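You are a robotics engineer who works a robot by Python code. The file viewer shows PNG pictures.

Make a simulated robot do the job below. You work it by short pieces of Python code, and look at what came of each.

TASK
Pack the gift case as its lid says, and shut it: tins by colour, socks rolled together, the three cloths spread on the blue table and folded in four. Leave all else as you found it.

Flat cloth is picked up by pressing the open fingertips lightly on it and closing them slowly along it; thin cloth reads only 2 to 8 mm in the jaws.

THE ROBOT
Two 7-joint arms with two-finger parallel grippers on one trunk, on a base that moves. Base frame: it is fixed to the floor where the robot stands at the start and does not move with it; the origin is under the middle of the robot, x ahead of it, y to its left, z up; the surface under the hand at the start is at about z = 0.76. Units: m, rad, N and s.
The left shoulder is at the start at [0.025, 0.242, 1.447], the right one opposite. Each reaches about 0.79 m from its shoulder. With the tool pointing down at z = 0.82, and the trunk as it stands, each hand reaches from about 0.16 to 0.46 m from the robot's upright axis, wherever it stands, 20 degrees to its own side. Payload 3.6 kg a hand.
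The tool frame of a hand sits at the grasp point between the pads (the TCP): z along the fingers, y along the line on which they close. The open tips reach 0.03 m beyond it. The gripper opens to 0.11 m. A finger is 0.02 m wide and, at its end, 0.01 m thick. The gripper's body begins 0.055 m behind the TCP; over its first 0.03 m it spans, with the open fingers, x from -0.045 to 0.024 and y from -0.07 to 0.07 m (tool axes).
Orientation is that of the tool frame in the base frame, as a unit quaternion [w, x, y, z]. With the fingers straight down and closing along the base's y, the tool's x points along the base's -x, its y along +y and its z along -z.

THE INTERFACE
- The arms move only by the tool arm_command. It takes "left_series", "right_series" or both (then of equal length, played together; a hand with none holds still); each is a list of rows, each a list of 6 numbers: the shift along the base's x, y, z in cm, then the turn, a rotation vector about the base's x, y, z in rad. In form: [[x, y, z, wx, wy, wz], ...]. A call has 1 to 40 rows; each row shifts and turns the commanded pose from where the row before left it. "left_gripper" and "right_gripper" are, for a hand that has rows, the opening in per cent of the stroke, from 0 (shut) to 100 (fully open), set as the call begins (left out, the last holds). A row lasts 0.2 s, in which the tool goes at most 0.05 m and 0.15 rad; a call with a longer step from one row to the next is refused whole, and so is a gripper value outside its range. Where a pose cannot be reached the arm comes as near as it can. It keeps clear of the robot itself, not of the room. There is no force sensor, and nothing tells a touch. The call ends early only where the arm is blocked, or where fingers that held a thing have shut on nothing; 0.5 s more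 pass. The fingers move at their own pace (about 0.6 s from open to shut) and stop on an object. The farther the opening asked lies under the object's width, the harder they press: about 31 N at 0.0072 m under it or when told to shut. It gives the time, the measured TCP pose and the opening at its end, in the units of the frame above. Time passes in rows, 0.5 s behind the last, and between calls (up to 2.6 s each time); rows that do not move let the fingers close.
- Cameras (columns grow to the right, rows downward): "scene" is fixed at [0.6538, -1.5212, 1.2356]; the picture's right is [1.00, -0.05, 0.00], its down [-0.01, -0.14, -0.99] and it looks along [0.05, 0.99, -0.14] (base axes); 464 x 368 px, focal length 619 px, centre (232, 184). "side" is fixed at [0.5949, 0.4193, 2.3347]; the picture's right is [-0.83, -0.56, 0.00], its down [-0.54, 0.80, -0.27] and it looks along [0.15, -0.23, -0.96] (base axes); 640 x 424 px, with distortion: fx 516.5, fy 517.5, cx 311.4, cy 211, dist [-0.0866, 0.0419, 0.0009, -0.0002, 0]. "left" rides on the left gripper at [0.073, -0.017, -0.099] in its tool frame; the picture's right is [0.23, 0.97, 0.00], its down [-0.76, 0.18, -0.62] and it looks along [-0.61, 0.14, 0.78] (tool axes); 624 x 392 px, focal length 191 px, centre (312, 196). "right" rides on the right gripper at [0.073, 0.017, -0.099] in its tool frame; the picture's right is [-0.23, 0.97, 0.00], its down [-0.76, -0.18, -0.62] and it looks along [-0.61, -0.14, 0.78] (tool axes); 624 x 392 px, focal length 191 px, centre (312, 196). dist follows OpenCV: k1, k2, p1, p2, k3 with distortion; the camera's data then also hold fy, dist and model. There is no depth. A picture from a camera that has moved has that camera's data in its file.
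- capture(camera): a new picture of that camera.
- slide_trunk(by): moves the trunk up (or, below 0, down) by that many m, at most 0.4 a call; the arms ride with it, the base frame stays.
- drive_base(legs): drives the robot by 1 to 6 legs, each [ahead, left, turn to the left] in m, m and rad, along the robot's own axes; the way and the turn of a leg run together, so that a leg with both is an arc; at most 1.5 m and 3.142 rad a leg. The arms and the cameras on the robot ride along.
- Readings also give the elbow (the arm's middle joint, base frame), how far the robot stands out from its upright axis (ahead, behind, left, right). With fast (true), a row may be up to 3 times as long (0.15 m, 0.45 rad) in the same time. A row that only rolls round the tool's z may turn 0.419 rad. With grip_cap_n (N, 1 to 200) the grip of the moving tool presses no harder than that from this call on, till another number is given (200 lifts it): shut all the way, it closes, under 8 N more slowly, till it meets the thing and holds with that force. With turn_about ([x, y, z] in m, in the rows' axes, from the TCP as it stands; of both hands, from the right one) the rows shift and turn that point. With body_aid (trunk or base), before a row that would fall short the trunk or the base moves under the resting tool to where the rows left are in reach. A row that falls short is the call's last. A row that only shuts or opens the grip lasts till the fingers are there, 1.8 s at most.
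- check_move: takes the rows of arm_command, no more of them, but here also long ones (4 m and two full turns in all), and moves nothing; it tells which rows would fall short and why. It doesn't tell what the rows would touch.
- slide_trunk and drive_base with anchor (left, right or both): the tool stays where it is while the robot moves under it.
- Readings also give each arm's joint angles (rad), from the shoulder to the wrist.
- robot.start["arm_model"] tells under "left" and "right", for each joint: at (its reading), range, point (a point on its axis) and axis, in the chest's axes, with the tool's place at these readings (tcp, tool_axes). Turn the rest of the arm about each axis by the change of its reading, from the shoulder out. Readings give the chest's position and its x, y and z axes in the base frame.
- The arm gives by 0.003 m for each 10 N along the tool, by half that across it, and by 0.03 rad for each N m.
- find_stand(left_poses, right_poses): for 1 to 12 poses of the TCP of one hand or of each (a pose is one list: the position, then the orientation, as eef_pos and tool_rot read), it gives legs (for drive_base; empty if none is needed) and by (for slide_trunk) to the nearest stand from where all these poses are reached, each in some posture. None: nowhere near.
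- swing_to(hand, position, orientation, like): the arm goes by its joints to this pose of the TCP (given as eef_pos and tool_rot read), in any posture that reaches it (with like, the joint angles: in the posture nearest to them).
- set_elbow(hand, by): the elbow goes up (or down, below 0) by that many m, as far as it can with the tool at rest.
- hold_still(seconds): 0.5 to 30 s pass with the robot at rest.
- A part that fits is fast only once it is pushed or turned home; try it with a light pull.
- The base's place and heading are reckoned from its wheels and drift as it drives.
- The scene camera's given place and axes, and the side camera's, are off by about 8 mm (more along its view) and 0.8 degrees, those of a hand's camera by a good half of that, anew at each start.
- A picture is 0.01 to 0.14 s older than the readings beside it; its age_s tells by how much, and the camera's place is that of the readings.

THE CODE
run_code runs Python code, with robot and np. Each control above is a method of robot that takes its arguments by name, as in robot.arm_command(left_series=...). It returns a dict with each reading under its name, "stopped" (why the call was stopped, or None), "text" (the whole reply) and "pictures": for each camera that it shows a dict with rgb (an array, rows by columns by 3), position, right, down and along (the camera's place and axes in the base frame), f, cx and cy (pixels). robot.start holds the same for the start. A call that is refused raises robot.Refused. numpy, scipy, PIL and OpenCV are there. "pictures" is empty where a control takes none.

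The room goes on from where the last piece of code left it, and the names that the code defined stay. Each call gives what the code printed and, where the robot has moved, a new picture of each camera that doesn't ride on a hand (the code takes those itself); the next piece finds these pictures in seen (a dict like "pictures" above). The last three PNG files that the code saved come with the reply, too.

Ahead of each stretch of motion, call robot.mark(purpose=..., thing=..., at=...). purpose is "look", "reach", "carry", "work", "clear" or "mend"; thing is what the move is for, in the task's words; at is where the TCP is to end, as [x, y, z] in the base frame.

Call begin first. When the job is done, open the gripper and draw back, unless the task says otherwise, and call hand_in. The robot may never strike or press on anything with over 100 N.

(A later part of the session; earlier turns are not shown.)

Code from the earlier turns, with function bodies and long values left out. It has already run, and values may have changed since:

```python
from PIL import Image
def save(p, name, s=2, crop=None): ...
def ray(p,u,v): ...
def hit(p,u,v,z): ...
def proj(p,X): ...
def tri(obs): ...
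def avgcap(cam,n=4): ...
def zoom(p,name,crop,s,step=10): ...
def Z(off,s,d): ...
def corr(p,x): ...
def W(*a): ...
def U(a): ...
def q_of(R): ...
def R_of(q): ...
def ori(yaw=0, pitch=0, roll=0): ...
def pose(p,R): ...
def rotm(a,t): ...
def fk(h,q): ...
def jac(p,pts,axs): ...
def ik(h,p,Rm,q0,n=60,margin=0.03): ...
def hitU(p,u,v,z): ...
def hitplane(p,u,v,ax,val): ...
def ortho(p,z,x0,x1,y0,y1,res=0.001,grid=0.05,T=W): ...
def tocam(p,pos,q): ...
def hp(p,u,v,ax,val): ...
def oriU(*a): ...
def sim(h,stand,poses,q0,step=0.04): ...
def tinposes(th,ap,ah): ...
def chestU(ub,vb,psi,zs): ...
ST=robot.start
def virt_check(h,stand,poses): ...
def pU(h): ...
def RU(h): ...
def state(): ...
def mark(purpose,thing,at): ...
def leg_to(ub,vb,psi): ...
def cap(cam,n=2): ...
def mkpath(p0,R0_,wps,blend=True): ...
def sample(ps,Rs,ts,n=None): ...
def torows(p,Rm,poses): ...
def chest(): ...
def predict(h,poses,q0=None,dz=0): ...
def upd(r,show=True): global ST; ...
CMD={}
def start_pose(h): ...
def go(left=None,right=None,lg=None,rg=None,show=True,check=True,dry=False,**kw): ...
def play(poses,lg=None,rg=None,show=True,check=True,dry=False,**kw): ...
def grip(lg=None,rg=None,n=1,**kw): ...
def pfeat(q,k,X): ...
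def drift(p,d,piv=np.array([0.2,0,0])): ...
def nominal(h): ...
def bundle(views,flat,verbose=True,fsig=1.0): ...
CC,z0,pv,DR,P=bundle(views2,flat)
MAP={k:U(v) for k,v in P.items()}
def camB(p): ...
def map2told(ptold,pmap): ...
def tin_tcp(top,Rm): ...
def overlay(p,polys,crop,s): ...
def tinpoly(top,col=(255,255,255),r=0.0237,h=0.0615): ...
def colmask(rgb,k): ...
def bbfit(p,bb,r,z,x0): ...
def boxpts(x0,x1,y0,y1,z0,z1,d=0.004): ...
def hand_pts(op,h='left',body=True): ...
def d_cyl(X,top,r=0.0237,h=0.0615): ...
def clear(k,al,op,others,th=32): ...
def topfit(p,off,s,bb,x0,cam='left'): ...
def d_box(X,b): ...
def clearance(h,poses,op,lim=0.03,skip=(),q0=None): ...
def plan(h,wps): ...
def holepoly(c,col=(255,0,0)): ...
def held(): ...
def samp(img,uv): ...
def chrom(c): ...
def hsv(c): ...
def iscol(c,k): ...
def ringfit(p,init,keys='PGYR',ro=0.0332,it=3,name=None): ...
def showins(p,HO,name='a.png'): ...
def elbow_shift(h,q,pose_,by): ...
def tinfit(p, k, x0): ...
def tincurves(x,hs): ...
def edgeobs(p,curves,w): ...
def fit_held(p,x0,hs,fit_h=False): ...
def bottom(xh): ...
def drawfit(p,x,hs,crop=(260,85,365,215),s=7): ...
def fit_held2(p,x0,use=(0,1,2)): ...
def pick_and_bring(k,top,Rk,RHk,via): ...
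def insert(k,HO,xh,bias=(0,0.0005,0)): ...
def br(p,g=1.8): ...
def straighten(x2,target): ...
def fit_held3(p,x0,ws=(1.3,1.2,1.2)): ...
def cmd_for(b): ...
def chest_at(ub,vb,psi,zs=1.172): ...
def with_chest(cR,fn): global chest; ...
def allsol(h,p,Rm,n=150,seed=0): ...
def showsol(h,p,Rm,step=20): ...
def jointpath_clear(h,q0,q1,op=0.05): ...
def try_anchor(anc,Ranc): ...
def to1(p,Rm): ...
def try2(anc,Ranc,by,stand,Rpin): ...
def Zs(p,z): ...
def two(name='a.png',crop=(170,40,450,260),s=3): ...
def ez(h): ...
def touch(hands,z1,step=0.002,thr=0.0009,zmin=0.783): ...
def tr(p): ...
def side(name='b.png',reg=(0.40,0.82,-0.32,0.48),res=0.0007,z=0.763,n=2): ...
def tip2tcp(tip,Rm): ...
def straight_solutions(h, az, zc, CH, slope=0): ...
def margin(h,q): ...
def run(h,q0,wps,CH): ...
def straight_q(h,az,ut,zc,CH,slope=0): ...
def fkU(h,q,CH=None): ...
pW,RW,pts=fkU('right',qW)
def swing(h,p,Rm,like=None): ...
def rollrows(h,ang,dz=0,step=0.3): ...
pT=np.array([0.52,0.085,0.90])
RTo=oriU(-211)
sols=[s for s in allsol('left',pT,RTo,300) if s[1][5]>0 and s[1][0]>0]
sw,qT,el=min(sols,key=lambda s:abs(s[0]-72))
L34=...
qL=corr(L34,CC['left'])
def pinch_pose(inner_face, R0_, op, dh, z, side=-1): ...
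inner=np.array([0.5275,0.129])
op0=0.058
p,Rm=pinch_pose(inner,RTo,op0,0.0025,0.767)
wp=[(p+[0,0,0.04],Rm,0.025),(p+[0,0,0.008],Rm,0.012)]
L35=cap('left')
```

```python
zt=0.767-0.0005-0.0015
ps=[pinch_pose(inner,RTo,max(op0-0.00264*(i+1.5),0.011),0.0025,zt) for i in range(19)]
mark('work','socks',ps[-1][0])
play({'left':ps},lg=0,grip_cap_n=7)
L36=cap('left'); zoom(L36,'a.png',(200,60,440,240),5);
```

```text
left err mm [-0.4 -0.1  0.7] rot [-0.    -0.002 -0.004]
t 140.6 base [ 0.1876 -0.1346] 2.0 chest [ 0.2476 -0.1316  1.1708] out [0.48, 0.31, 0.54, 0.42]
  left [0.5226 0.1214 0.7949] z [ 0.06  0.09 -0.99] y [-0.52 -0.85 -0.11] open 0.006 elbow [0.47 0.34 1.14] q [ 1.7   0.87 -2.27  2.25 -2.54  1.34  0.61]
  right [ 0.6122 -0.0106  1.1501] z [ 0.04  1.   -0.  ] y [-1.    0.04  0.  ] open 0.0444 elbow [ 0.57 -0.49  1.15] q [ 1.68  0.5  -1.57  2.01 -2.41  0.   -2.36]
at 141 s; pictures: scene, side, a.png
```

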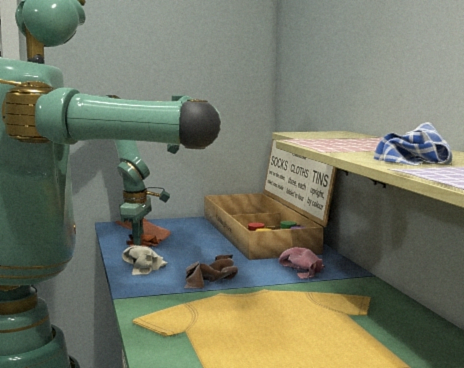

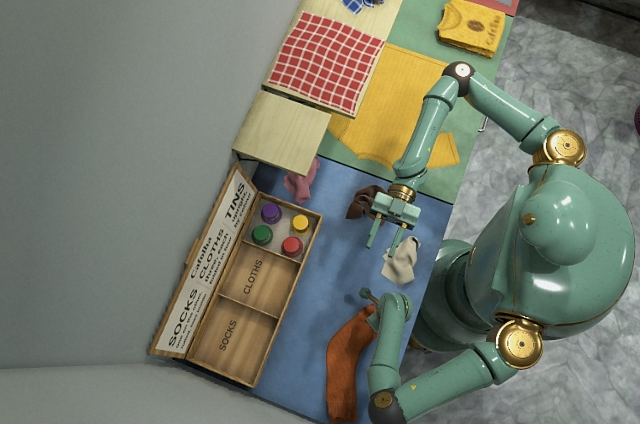

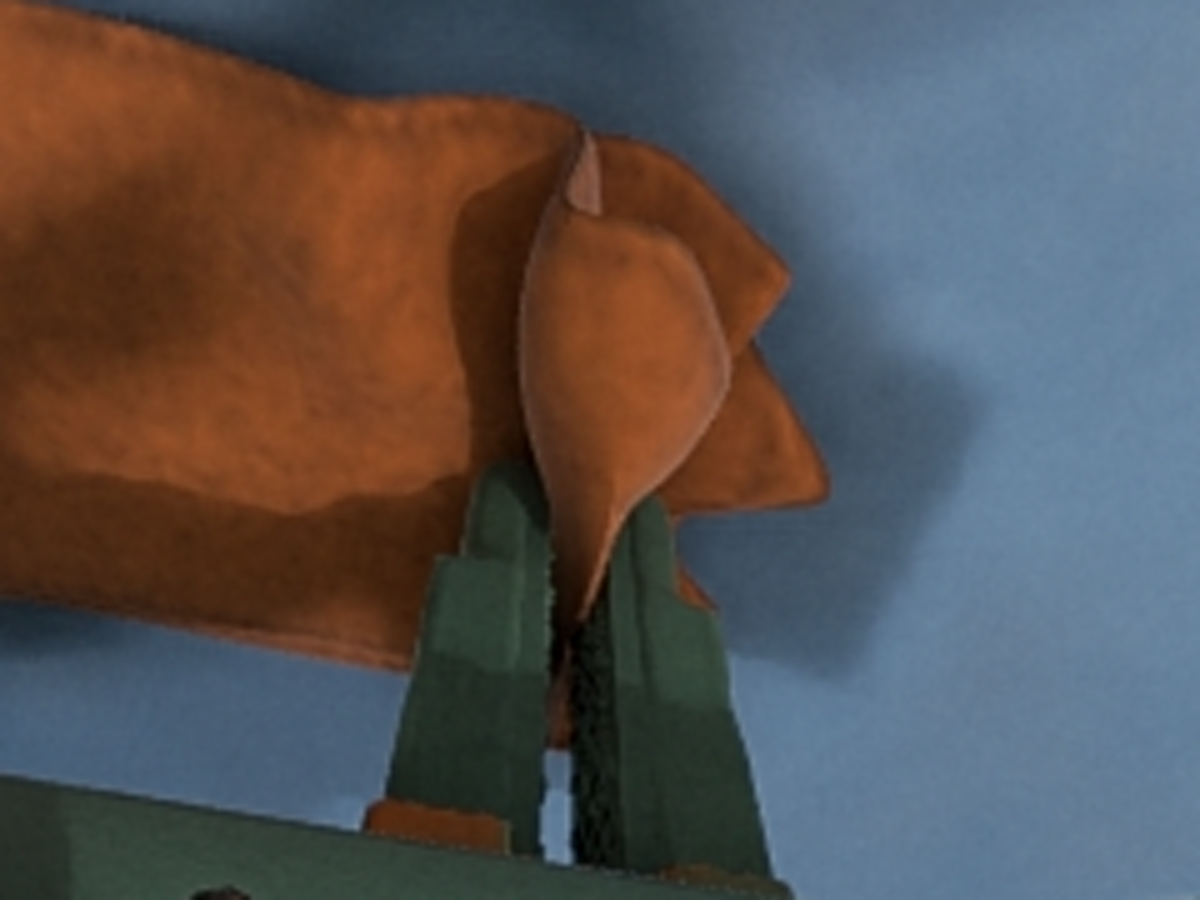

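```python
p0=CMD['left'][0]
mark('carry','socks',p0+[0.004,0.006,0.04])
go(left=[(p0+[0.004,0.006,0.04],RTo,0.01)])
L37=cap('left'); zoom(L37,'a.png',(160,40,440,240),4); C1=cap('scene',4); zoom(C1,'b.png',(100,190,200,270),10);
```

```text
left err mm [ 0.1 -0.3 -0.1] rot [ 0.001  0.002 -0.001]
t 142.2 base [ 0.1876 -0.1346] 2.0 chest [ 0.2478 -0.1315  1.1708] out [0.48, 0.31, 0.56, 0.42]
  left [0.5271 0.1272 0.8341] z [-0.  0. -1.] y [-0.52 -0.86  0.  ] open 0.006 elbow [0.44 0.37 1.16] q [ 1.8   0.99 -2.22  2.28 -2.32  1.31  0.42]
  right [ 0.6125 -0.0105  1.15  ] z [ 0.03  1.   -0.  ] y [-1.    0.03  0.  ] open 0.0444 elbow [ 0.57 -0.49  1.15] q [ 1.68  0.5  -1.57  2.01 -2.41  0.   -2.36]
at 142 s; pictures: scene, side, a.png, b.png
```

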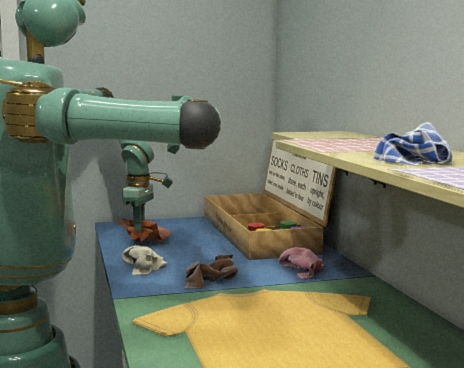

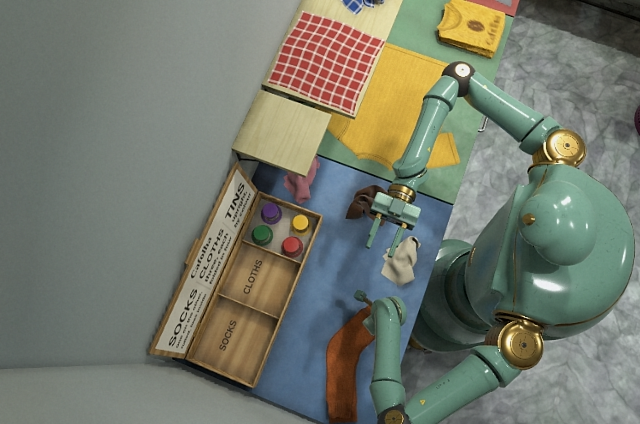

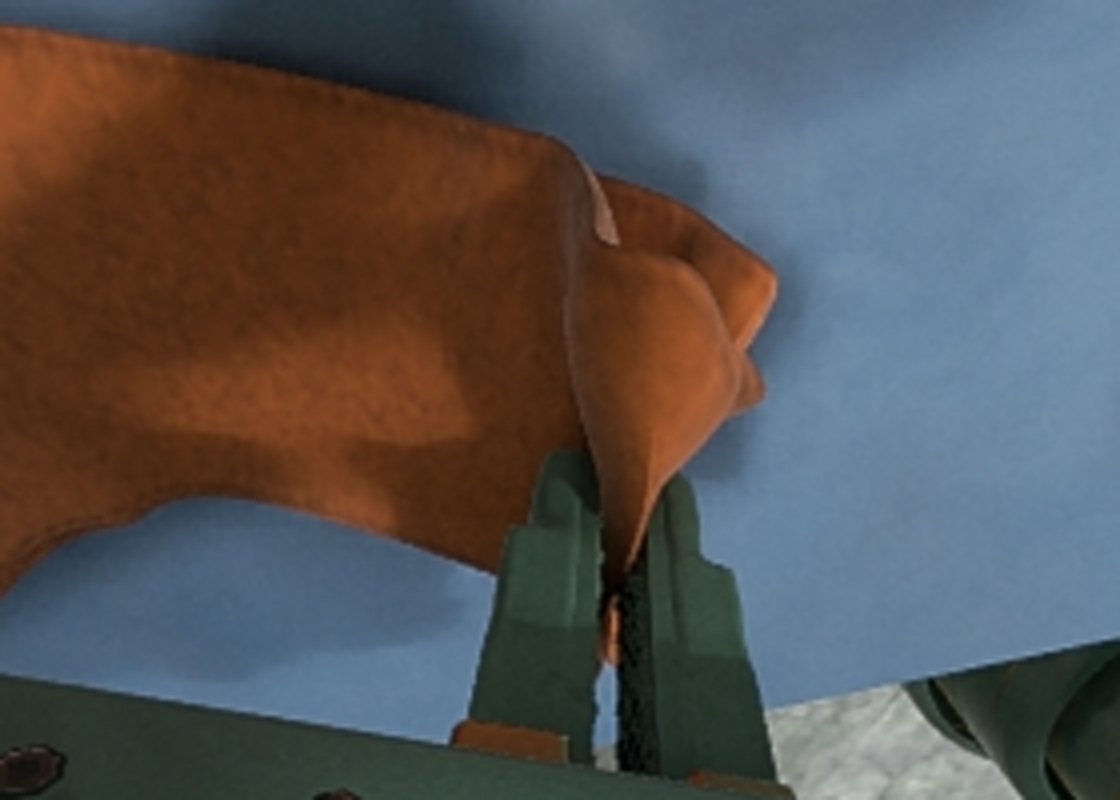

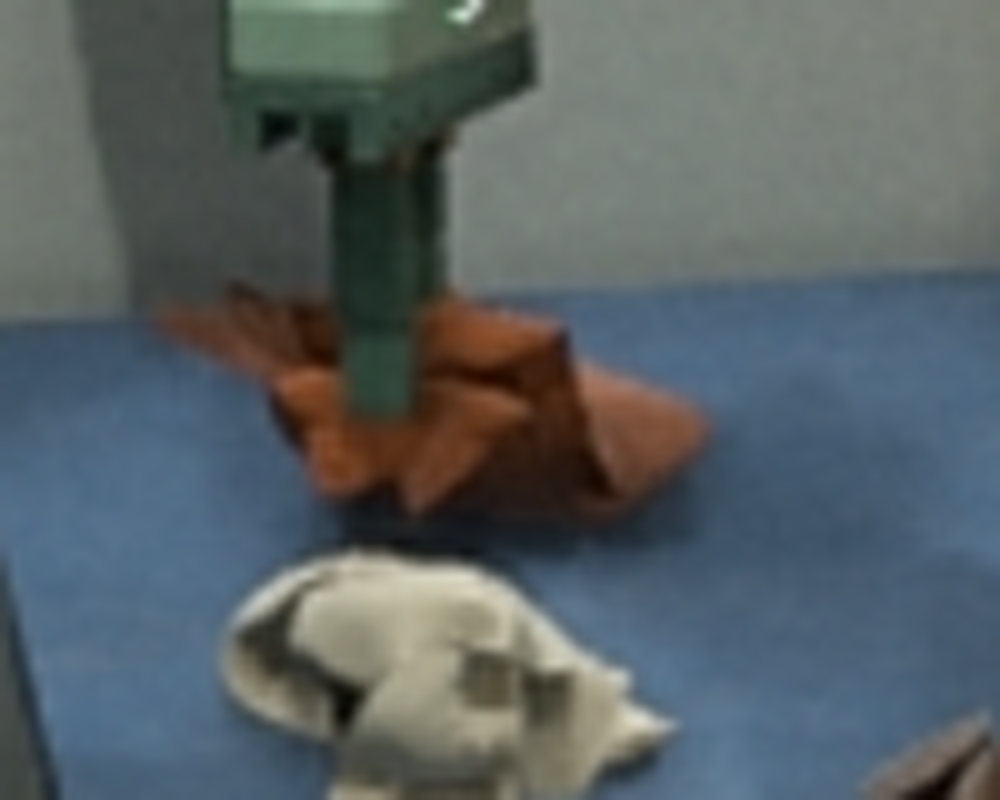

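```python
yF=-92
wp=[((0.57,0.125,0.89),oriU(-200),0.02),((0.64,0.125,1.0),oriU(-160),0.025),((0.65,0.125,1.11),oriU(-115),0.025),((0.62,0.115,1.198),oriU(yF),0.018)]
ps=plan('left',wp); o=clearance('left',ps,0.01,lim=0.07,skip=('table',)); print([round(x[2][3][1],2) for x in o])
mark('carry','socks',wp[-1][0])
play({'left':ps[:10]},grip_cap_n=12,lg=0)
C1=cap('scene',2); zoom(C1,'b.png',(100,120,240,270),6);
```

```text
left 20 rows; ik err 0.0 end q [ 2.44  0.81 -1.79  1.78 -1.82  2.21  1.68] elbow [0.43 0.32 1.32] {('wall', 'arm'): (0.049, 0)}
[np.float64(0.37), np.float64(0.36), np.float64(0.36), np.float64(0.36), np.float64(0.36), np.float64(0.36), np.float64(0.35), np.float64(0.35), np.float64(0.34), np.float64(0.34), np.float64(0.34), np.float64(0.34), np.float64(0.34), np.float64(0.34), np.float64(0.33), np.float64(0.33), np.float64(0.33), np.float64(0.33), np.float64(0.33), np.float64(0.32)]
left err mm [-0.4  0.2 -0.1] rot [ 0.002 -0.002 -0.004]
t 144.8 base [ 0.1876 -0.1346] 2.0 chest [ 0.248  -0.1315  1.1704] out [0.55, 0.31, 0.54, 0.42]
  left [0.6416 0.1252 1.0214] z [ 0.  0. -1.] y [ 0.48 -0.88 -0.  ] open 0.0054 elbow [0.45 0.34 1.24] q [ 2.12  0.9  -1.91  1.95 -1.9   1.75  0.93]
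  right [ 0.6124 -0.0106  1.1499] z [ 0.04  1.   -0.  ] y [-1.    0.04  0.  ] open 0.0444 elbow [ 0.57 -0.49  1.15] q [ 1.68  0.5  -1.57  2.01 -2.41  0.   -2.36]
at 145 s; pictures: scene, side, b.png
```

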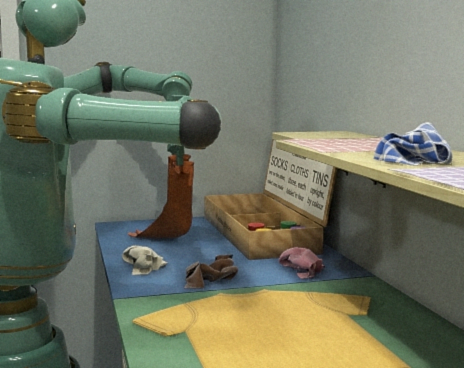

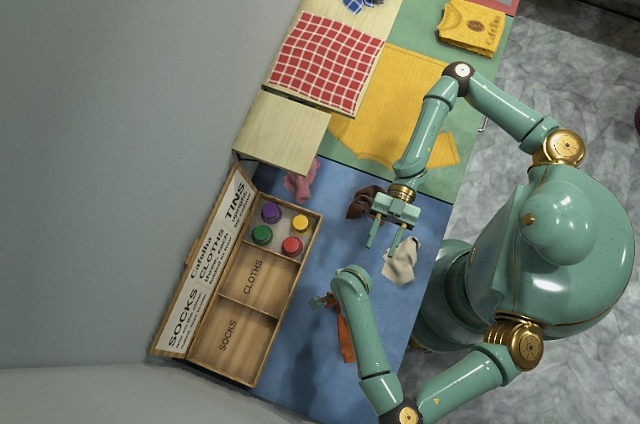

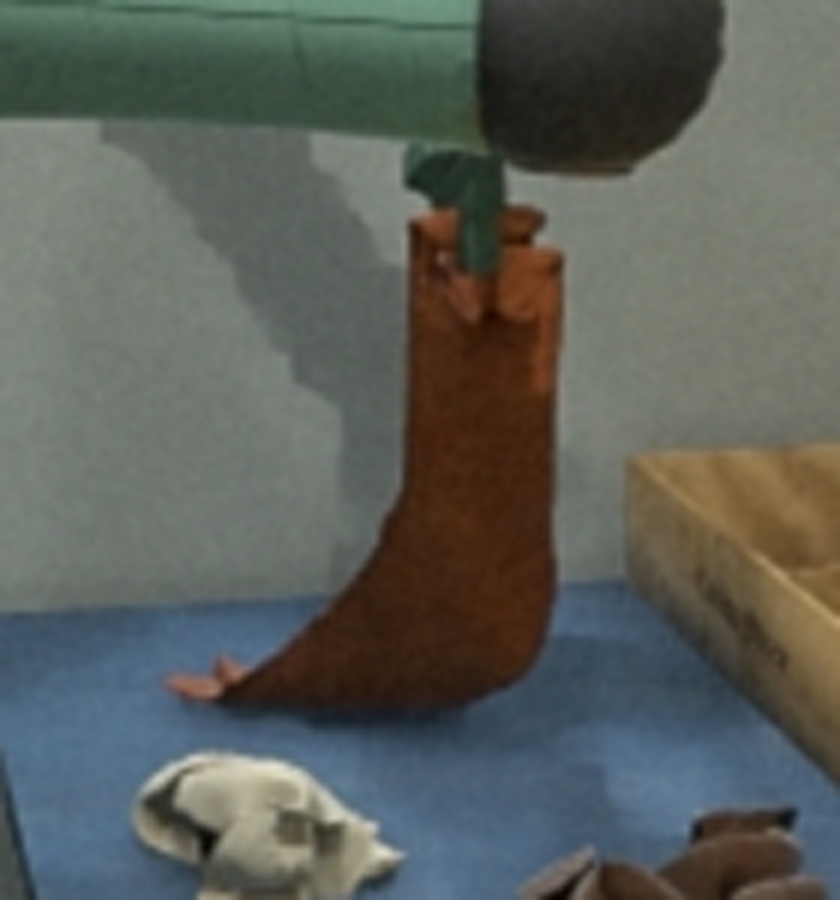

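```python
play({'left':ps[10:]})
R38=cap('right'); L38=cap('left'); save(R38,'a.png',2); save(L38,'c.png',2); C1=cap('scene',2); zoom(C1,'b.png',(100,60,240,270),5);
```

```text
left err mm [-0.3  0.1 -0.4] rot [ 0.003  0.002 -0.   ]
t 147.9 base [ 0.1876 -0.1346] 2.0 chest [ 0.248  -0.1315  1.1706] out [0.5, 0.31, 0.52, 0.42]
  left [0.6197 0.1151 1.1976] z [-0.  0. -1.] y [ 1.   -0.04 -0.  ] open 0.0054 elbow [0.43 0.32 1.32] q [ 2.45  0.81 -1.8   1.78 -1.82  2.21  1.68]
  right [ 0.6125 -0.0106  1.1499] z [ 0.04  1.   -0.  ] y [-1.    0.04  0.  ] open 0.0444 elbow [ 0.57 -0.49  1.15] q [ 1.68  0.5  -1.57  2.01 -2.41  0.   -2.36]
at 150 s; pictures: scene, side, a.png, c.png, b.png
```

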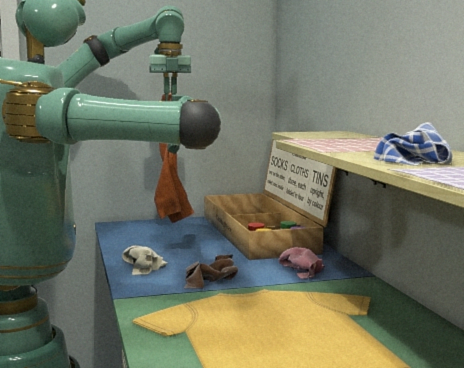

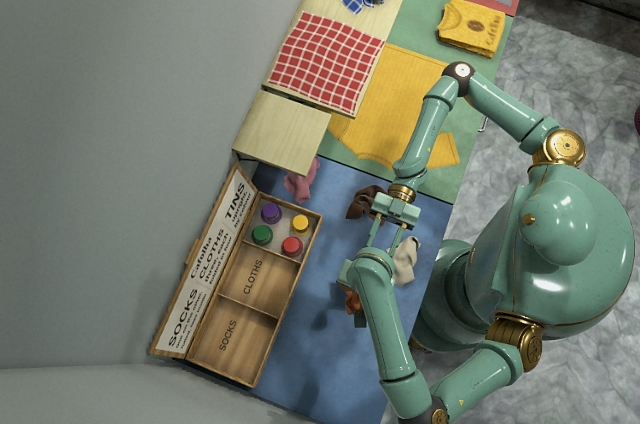

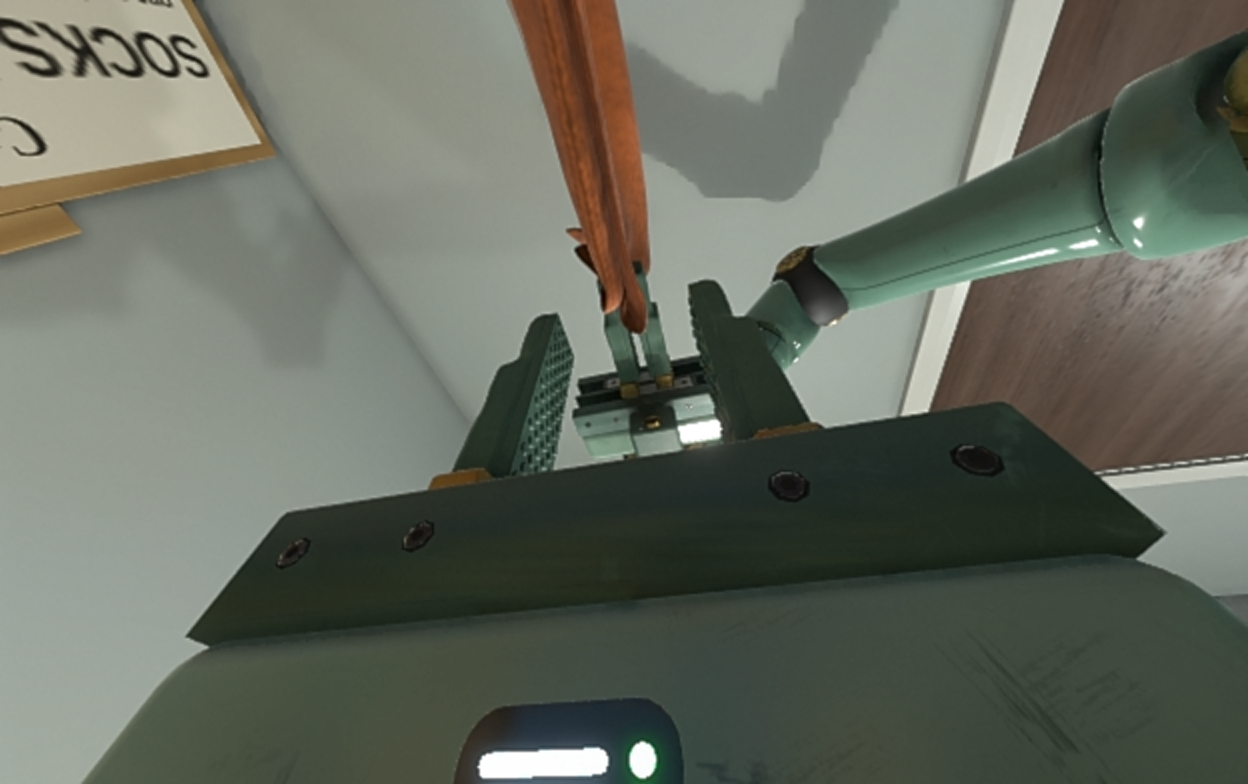

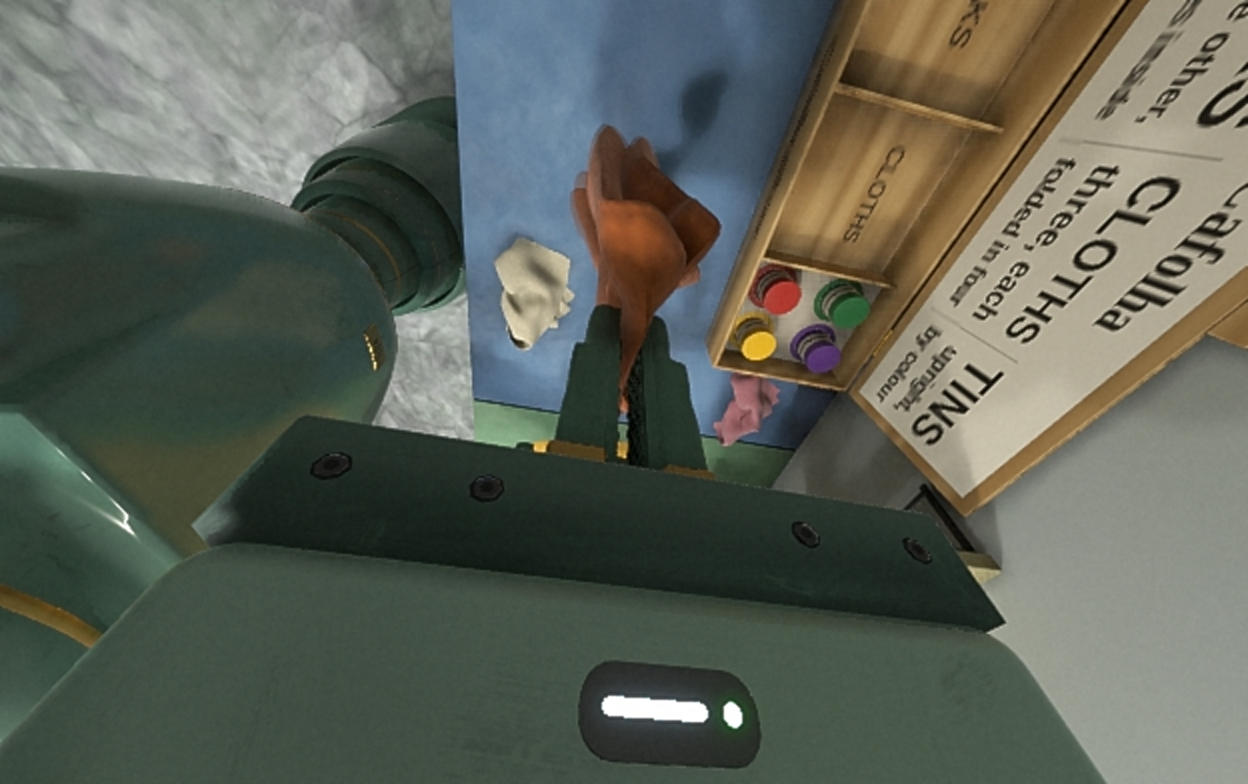

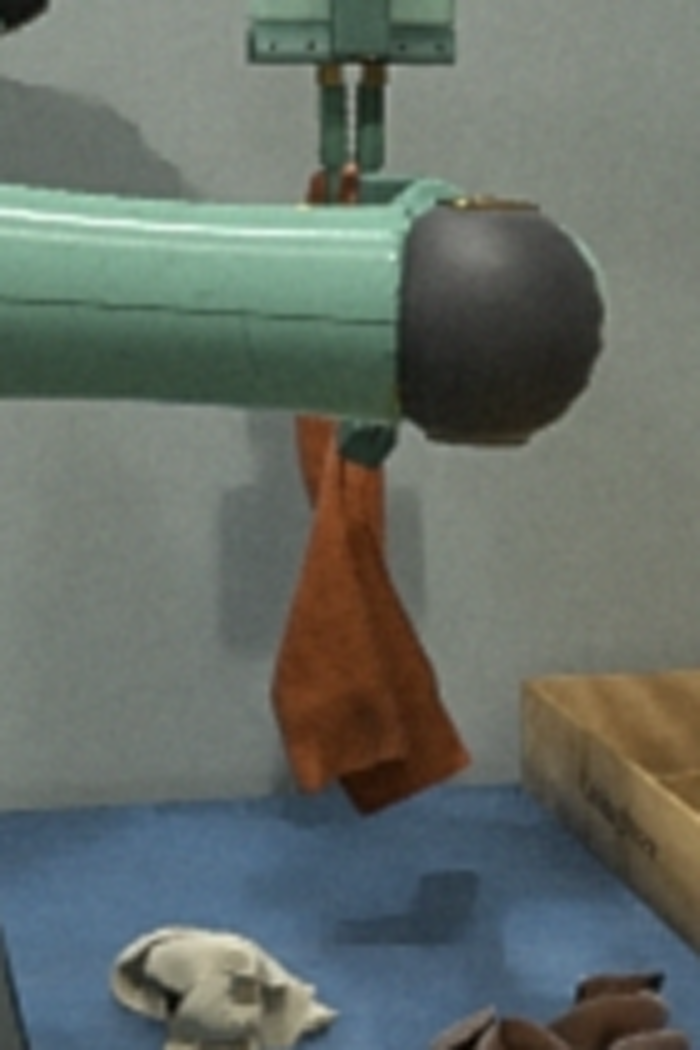

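```python
CMD['right']=(pW,RW)
tgt=np.array([0.6105,0.002,1.197])
mark('carry','socks',tgt)
go(left=[(tgt+[0.001,0.02,0],None,0.014),(tgt,None,0.007)],right=[(pW,RW)],rg=0.07)
R39=cap('right'); L39=cap('left'); save(R39,'a.png',2); S3=cap('side'); zoom(S3,'b.png',(320,180,440,320),7); zoom(L39,'c.png',(200,40,440,240),4);
```

```text
left err mm [-0.9  1.   0.3] rot [ 0.002 -0.003 -0.   ]
right err mm [ 0.7  0.5 -0.2] rot [-0.002  0.002  0.   ]
t 153.5 base [ 0.1876 -0.1346] 2.0 chest [ 0.2474 -0.1314  1.1717] out [0.48, 0.31, 0.44, 0.42]
  left [0.6096 0.003  1.1973] z [ 0.  0. -1.] y [ 1.   -0.04  0.  ] open 0.0054 elbow [0.48 0.26 1.33] q [ 2.36  0.55 -1.66  1.76 -1.72  2.11  2.  ]
  right [ 0.6124 -0.0105  1.15  ] z [ 0.03  1.   -0.  ] y [-1.    0.03  0.  ] open 0.0705 elbow [ 0.57 -0.49  1.15] q [ 1.68  0.5  -1.57  2.   -2.41  0.   -2.36]
at 154 s; pictures: scene, side, a.png, b.png, c.png
```

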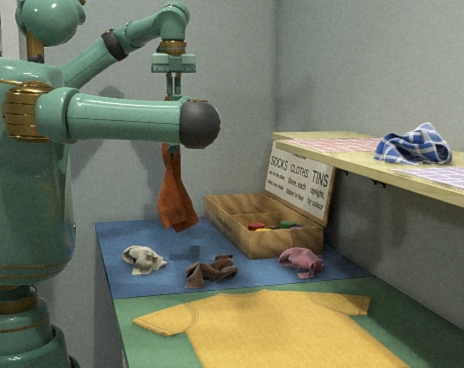

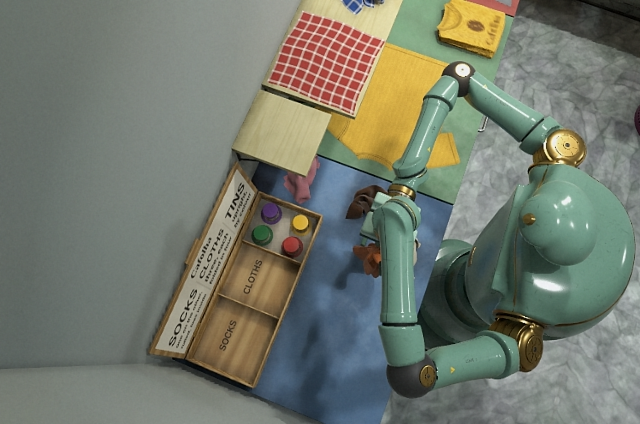

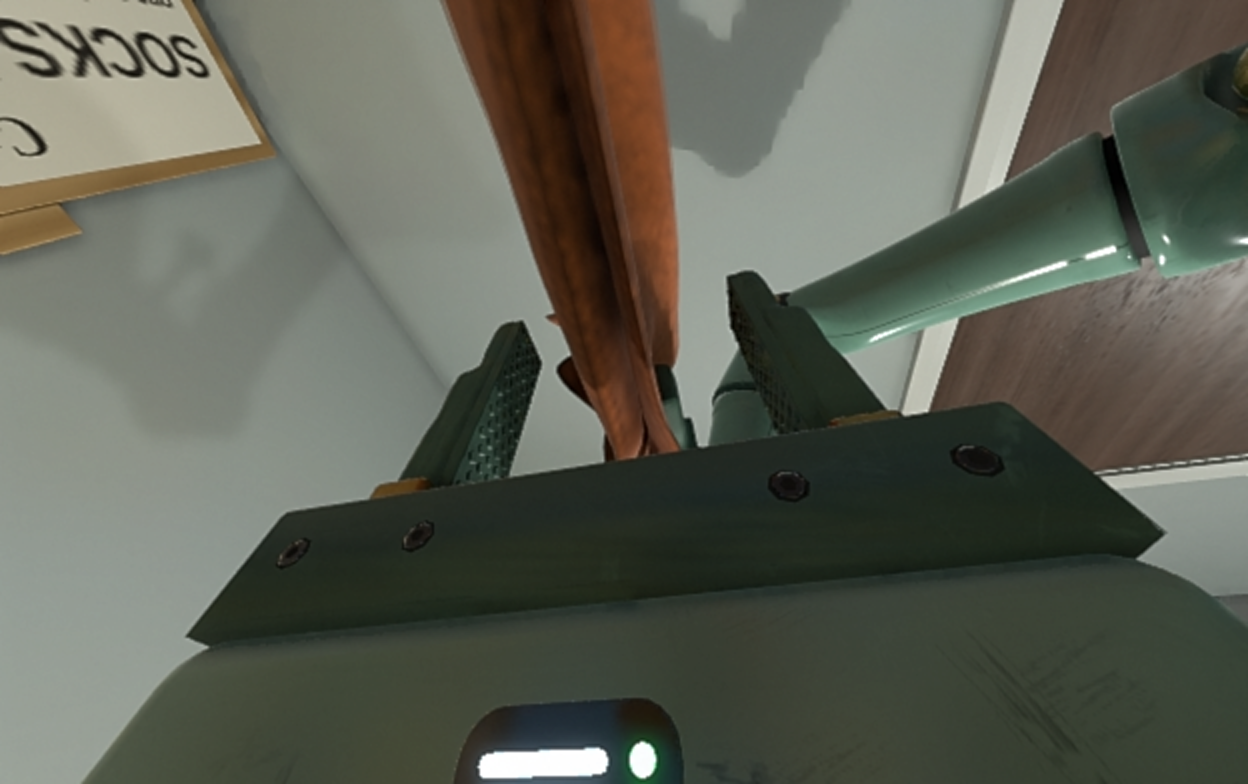

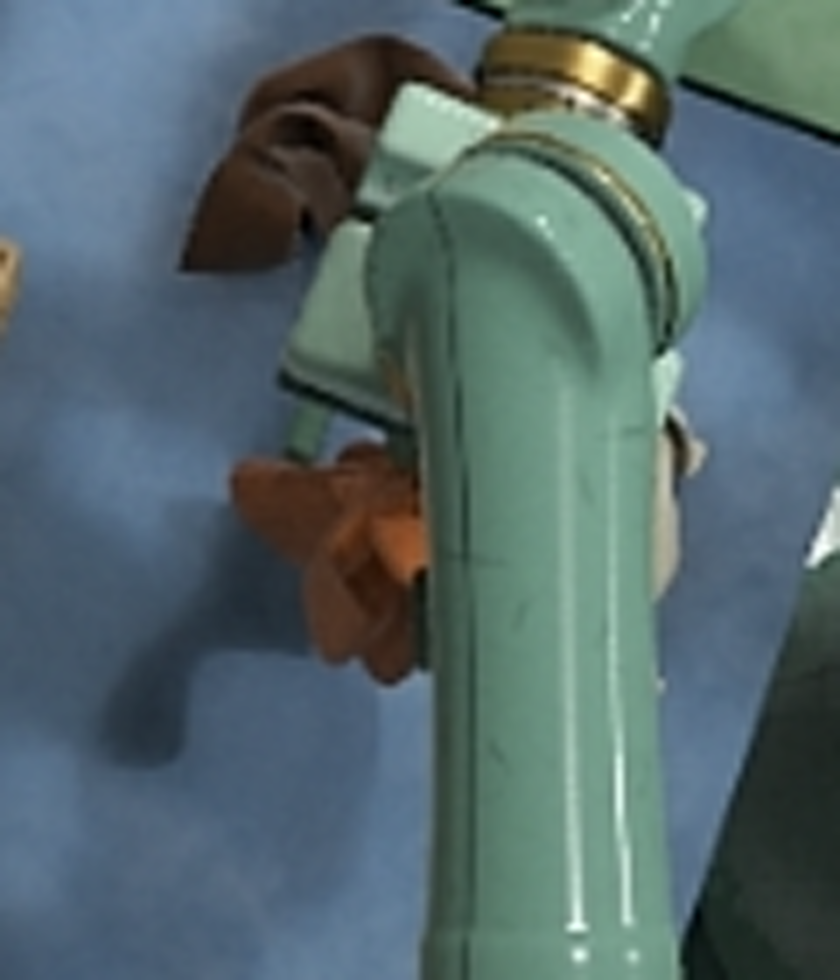

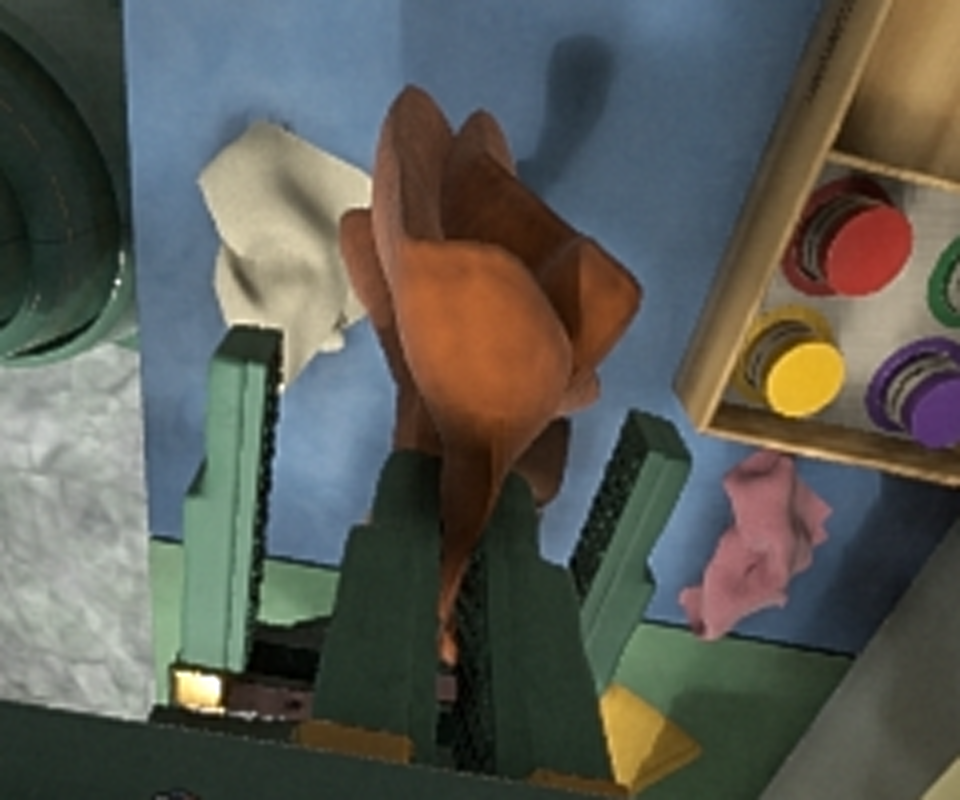

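```python
go(left=[(tgt+[0,-0.01,0],None,0.006)],show=False)
mark('work','socks',pW)
grip(rg=0,grip_cap_n=15,show=False); print(ST['right_opening'])
R40=cap('right'); L40=cap('left')
assert ST['right_opening']>0.002
mark('clear','socks',tgt+[0,0.03,0.05])
go(left=[(tgt+[0,-0.01,0.003],None,0.004,2),(tgt+[0,0.0,0.045],None,0.02)],lg=0.04)
L41=cap('left'); R41=cap('right')
Image.fromarray(np.hstack([zoom(x,None,(200,30,440,250),3) for x in(L40,L41,R41)])).save('a.png')
```

```text
0.006
left err mm [-0.7  0.2  0.3] rot [ 0.     0.    -0.002]
t 161.4 base [ 0.1876 -0.1346] 2.0 chest [ 0.2473 -0.1315  1.1717] out [0.48, 0.31, 0.43, 0.42]
  left [0.6098 0.0022 1.2423] z [ 0.  0. -1.] y [ 1.   -0.04  0.  ] open 0.0405 elbow [0.47 0.24 1.36] q [ 2.46  0.51 -1.68  1.64 -1.71  2.22  1.88]
  right [ 0.6123 -0.011   1.1495] z [0.04 1.   0.  ] y [-1.    0.04  0.  ] open 0.006 elbow [ 0.57 -0.49  1.15] q [ 1.67  0.51 -1.56  2.01 -2.41  0.   -2.36]
at 163 s; pictures: scene, side
```

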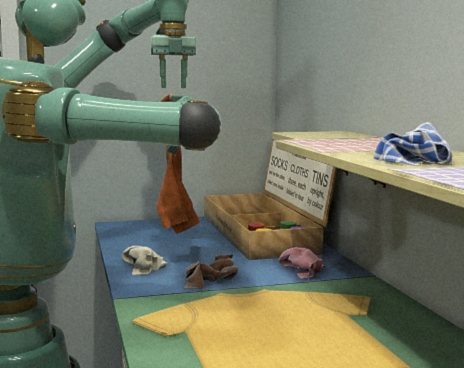

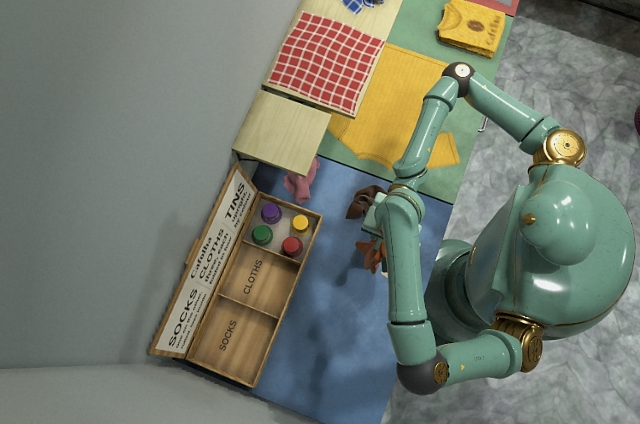

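View /workdir/runs/start0/a.png

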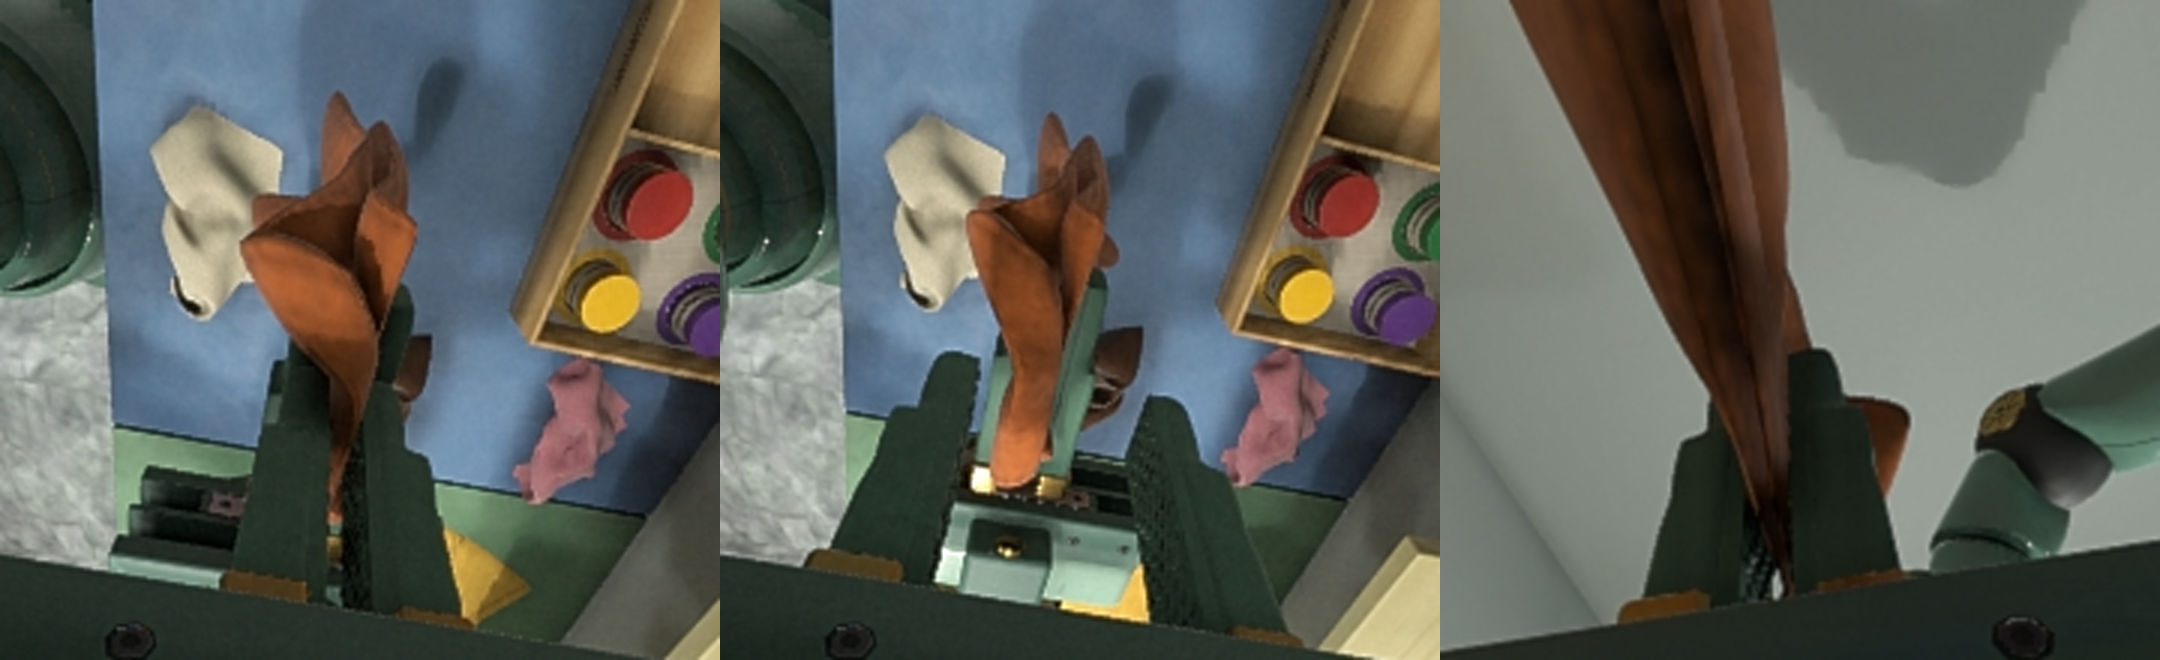

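```python
mark('work','socks',pW)
play({'right':rollrows('right',4.2,step=0.25)})
def look3(name='a.png'):
    l=cap('left'); r_=cap('right'); c=cap('scene')
    Image.fromarray(np.hstack([zoom(l,None,(210,30,420,250),3),zoom(r_,None,(210,30,420,250),3),zoom(c,None,(120,70,230,235),4)])).save(name); return l,r_,c
look3();
```

```text
right err mm [ 0.8 -0.3 -0.4] rot [ 0.    -0.003 -0.003]
t 167.2 base [ 0.1876 -0.1346] 2.0 chest [ 0.2475 -0.1315  1.1715] out [0.52, 0.31, 0.43, 0.4]
  left [0.6101 0.0021 1.2418] z [-0.  0. -1.] y [ 1.   -0.04 -0.  ] open 0.0405 elbow [0.47 0.24 1.36] q [ 2.46  0.51 -1.68  1.64 -1.71  2.22  1.88]
  right [ 0.6125 -0.0112  1.1498] z [0.04 1.   0.  ] y [ 0.49 -0.02 -0.87] open 0.006 elbow [ 0.54 -0.45  1.02] q [ 1.17  0.37 -1.    2.01 -1.87  0.6   0.7 ]
at 169 s; pictures: scene, side, a.png
```

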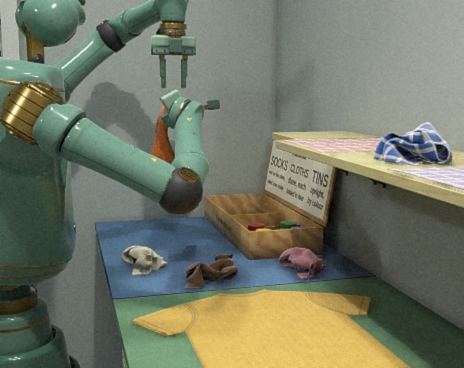

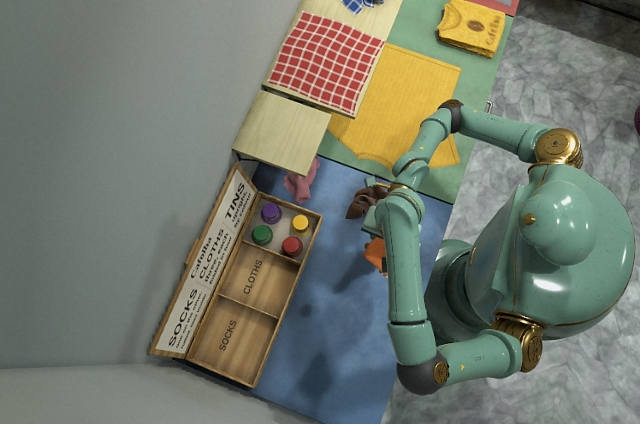

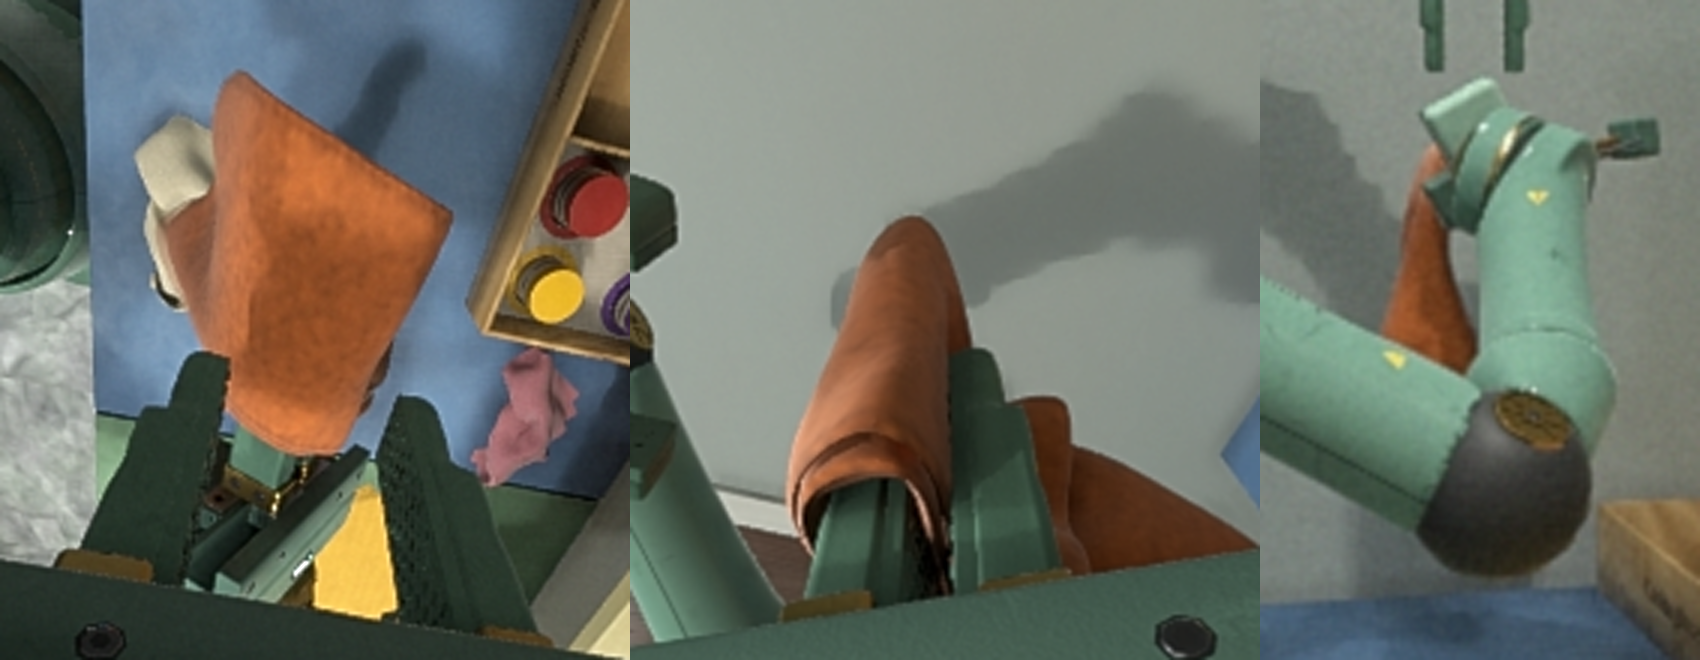

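```python
import inspect
state()
for ang in [3,4,5,6,6.5]:
    r=robot.check_move(right_series=torows(*start_pose('right'),rollrows('right',ang)))
    print(ang,r['text'][:300])
```

```text
t 167.2 base [ 0.1876 -0.1346] 2.0 chest [ 0.2475 -0.1315  1.1715] out [0.52, 0.31, 0.43, 0.4]
  left [0.6101 0.0021 1.2418] z [-0.  0. -1.] y [ 1.   -0.04 -0.  ] open 0.0405 elbow [0.47 0.24 1.36] q [ 2.46  0.51 -1.68  1.64 -1.71  2.22  1.88]
  right [ 0.6125 -0.0112  1.1498] z [0.04 1.   0.  ] y [ 0.49 -0.02 -0.87] open 0.006 elbow [ 0.54 -0.45  1.02] q [ 1.17  0.37 -1.    2.01 -1.87  0.6   0.7 ]
3 every row is in reach
4 right hand would fall short: row 11, 12, 13, 14 (row 11: the arm would meet the robot's body; short by 0.0 m and 0.192 rad; another posture of the arm reaches the last pose; with body_aid the robot looks for a place from which the rows are in reach)
5 right hand would fall short: row 11, 12, 13, 14, 15, 16, 17 (row 11: the arm would meet the robot's body; short by 0.0 m and 0.262 rad; another posture of the arm reaches the last pose; with body_aid the robot looks for a place from which the rows are in reach)
6 right hand would fall short: row 11, 12, 13, 14, 15, 16, 17, 18, 19, 20 (row 11: the arm would meet the robot's body; short by 0.0 m and 0.349 rad; another posture of the arm reaches the last pose; with body_aid the robot looks for a place from which the rows are in reach)
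6.5 right hand would fall short: row 11, 12, 13, 14, 15, 16, 17, 18, 19, 20, 21 (row 11: the arm would meet the robot's body; short by 0.0 m and 0.279 rad; another posture of the arm reaches the last pose; with body_aid the robot looks for a place from which the rows are in reach)
at 171 s; pictures: scene, side
```

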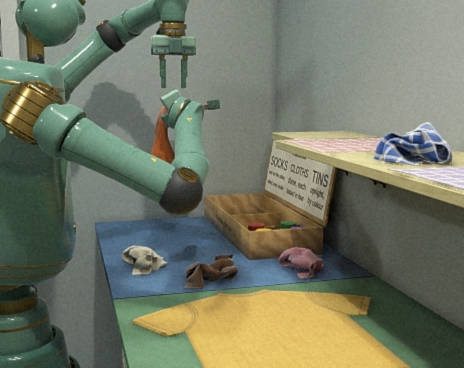

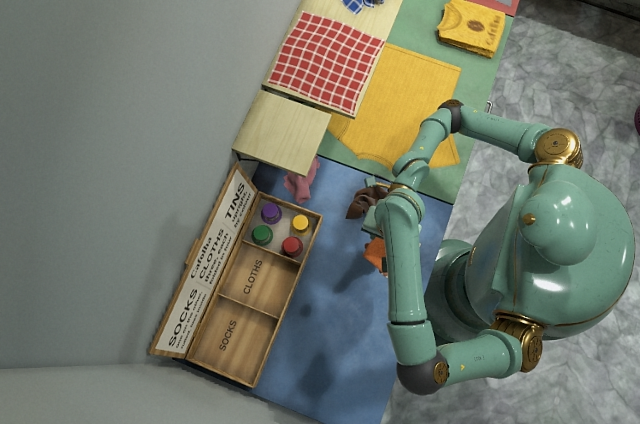

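```python
l,r_,c=look3('a.png')
print(robot.start['arm_model']['right'])
```

```text
{'at': [1.82876, 0.37141, -1.84569, 1.45264, -1.85092, 1.71234, -2.63353], 'range': [[-1.15192, 2.96706], [-0.40143, 2.56563], [-2.56563, 2.56563], [0.03491, 2.51327], [-2.86234, 2.86234], [-2.86234, 2.86234], [-3.00197, 3.00197]], 'point': [[0.0193, -0.1737, 0.0003], [0.0193, -0.2417, 0.0003], [0.1036, -0.2757, 0.0225], [0.3122, -0.3288, 0.0695], [0.384, -0.2643, 0.0637], [0.4839, -0.0982, 0.0356], [0.4849, -0.0988, -0.0194]], 'axis': [[0.0, -1.0, 0.0], [0.2556, 0.0, -0.9668], [0.9009, -0.363, 0.2381], [-0.1507, 0.2529, 0.9557], [0.5105, 0.8478, -0.1438], [-0.4131, 0.7514, -0.5145], [0.0171, -0.0095, -0.9998]], 'slides': [False, False, False, False, False, False, False], 'tcp': [0.4872, -0.1, -0.1544], 'tool_axes': [[-0.9999, -0.0007, -0.0171], [-0.0005, 1.0, -0.0096], [0.0171, -0.0095, -0.9998]]}
at 171 s; pictures: a.png
```

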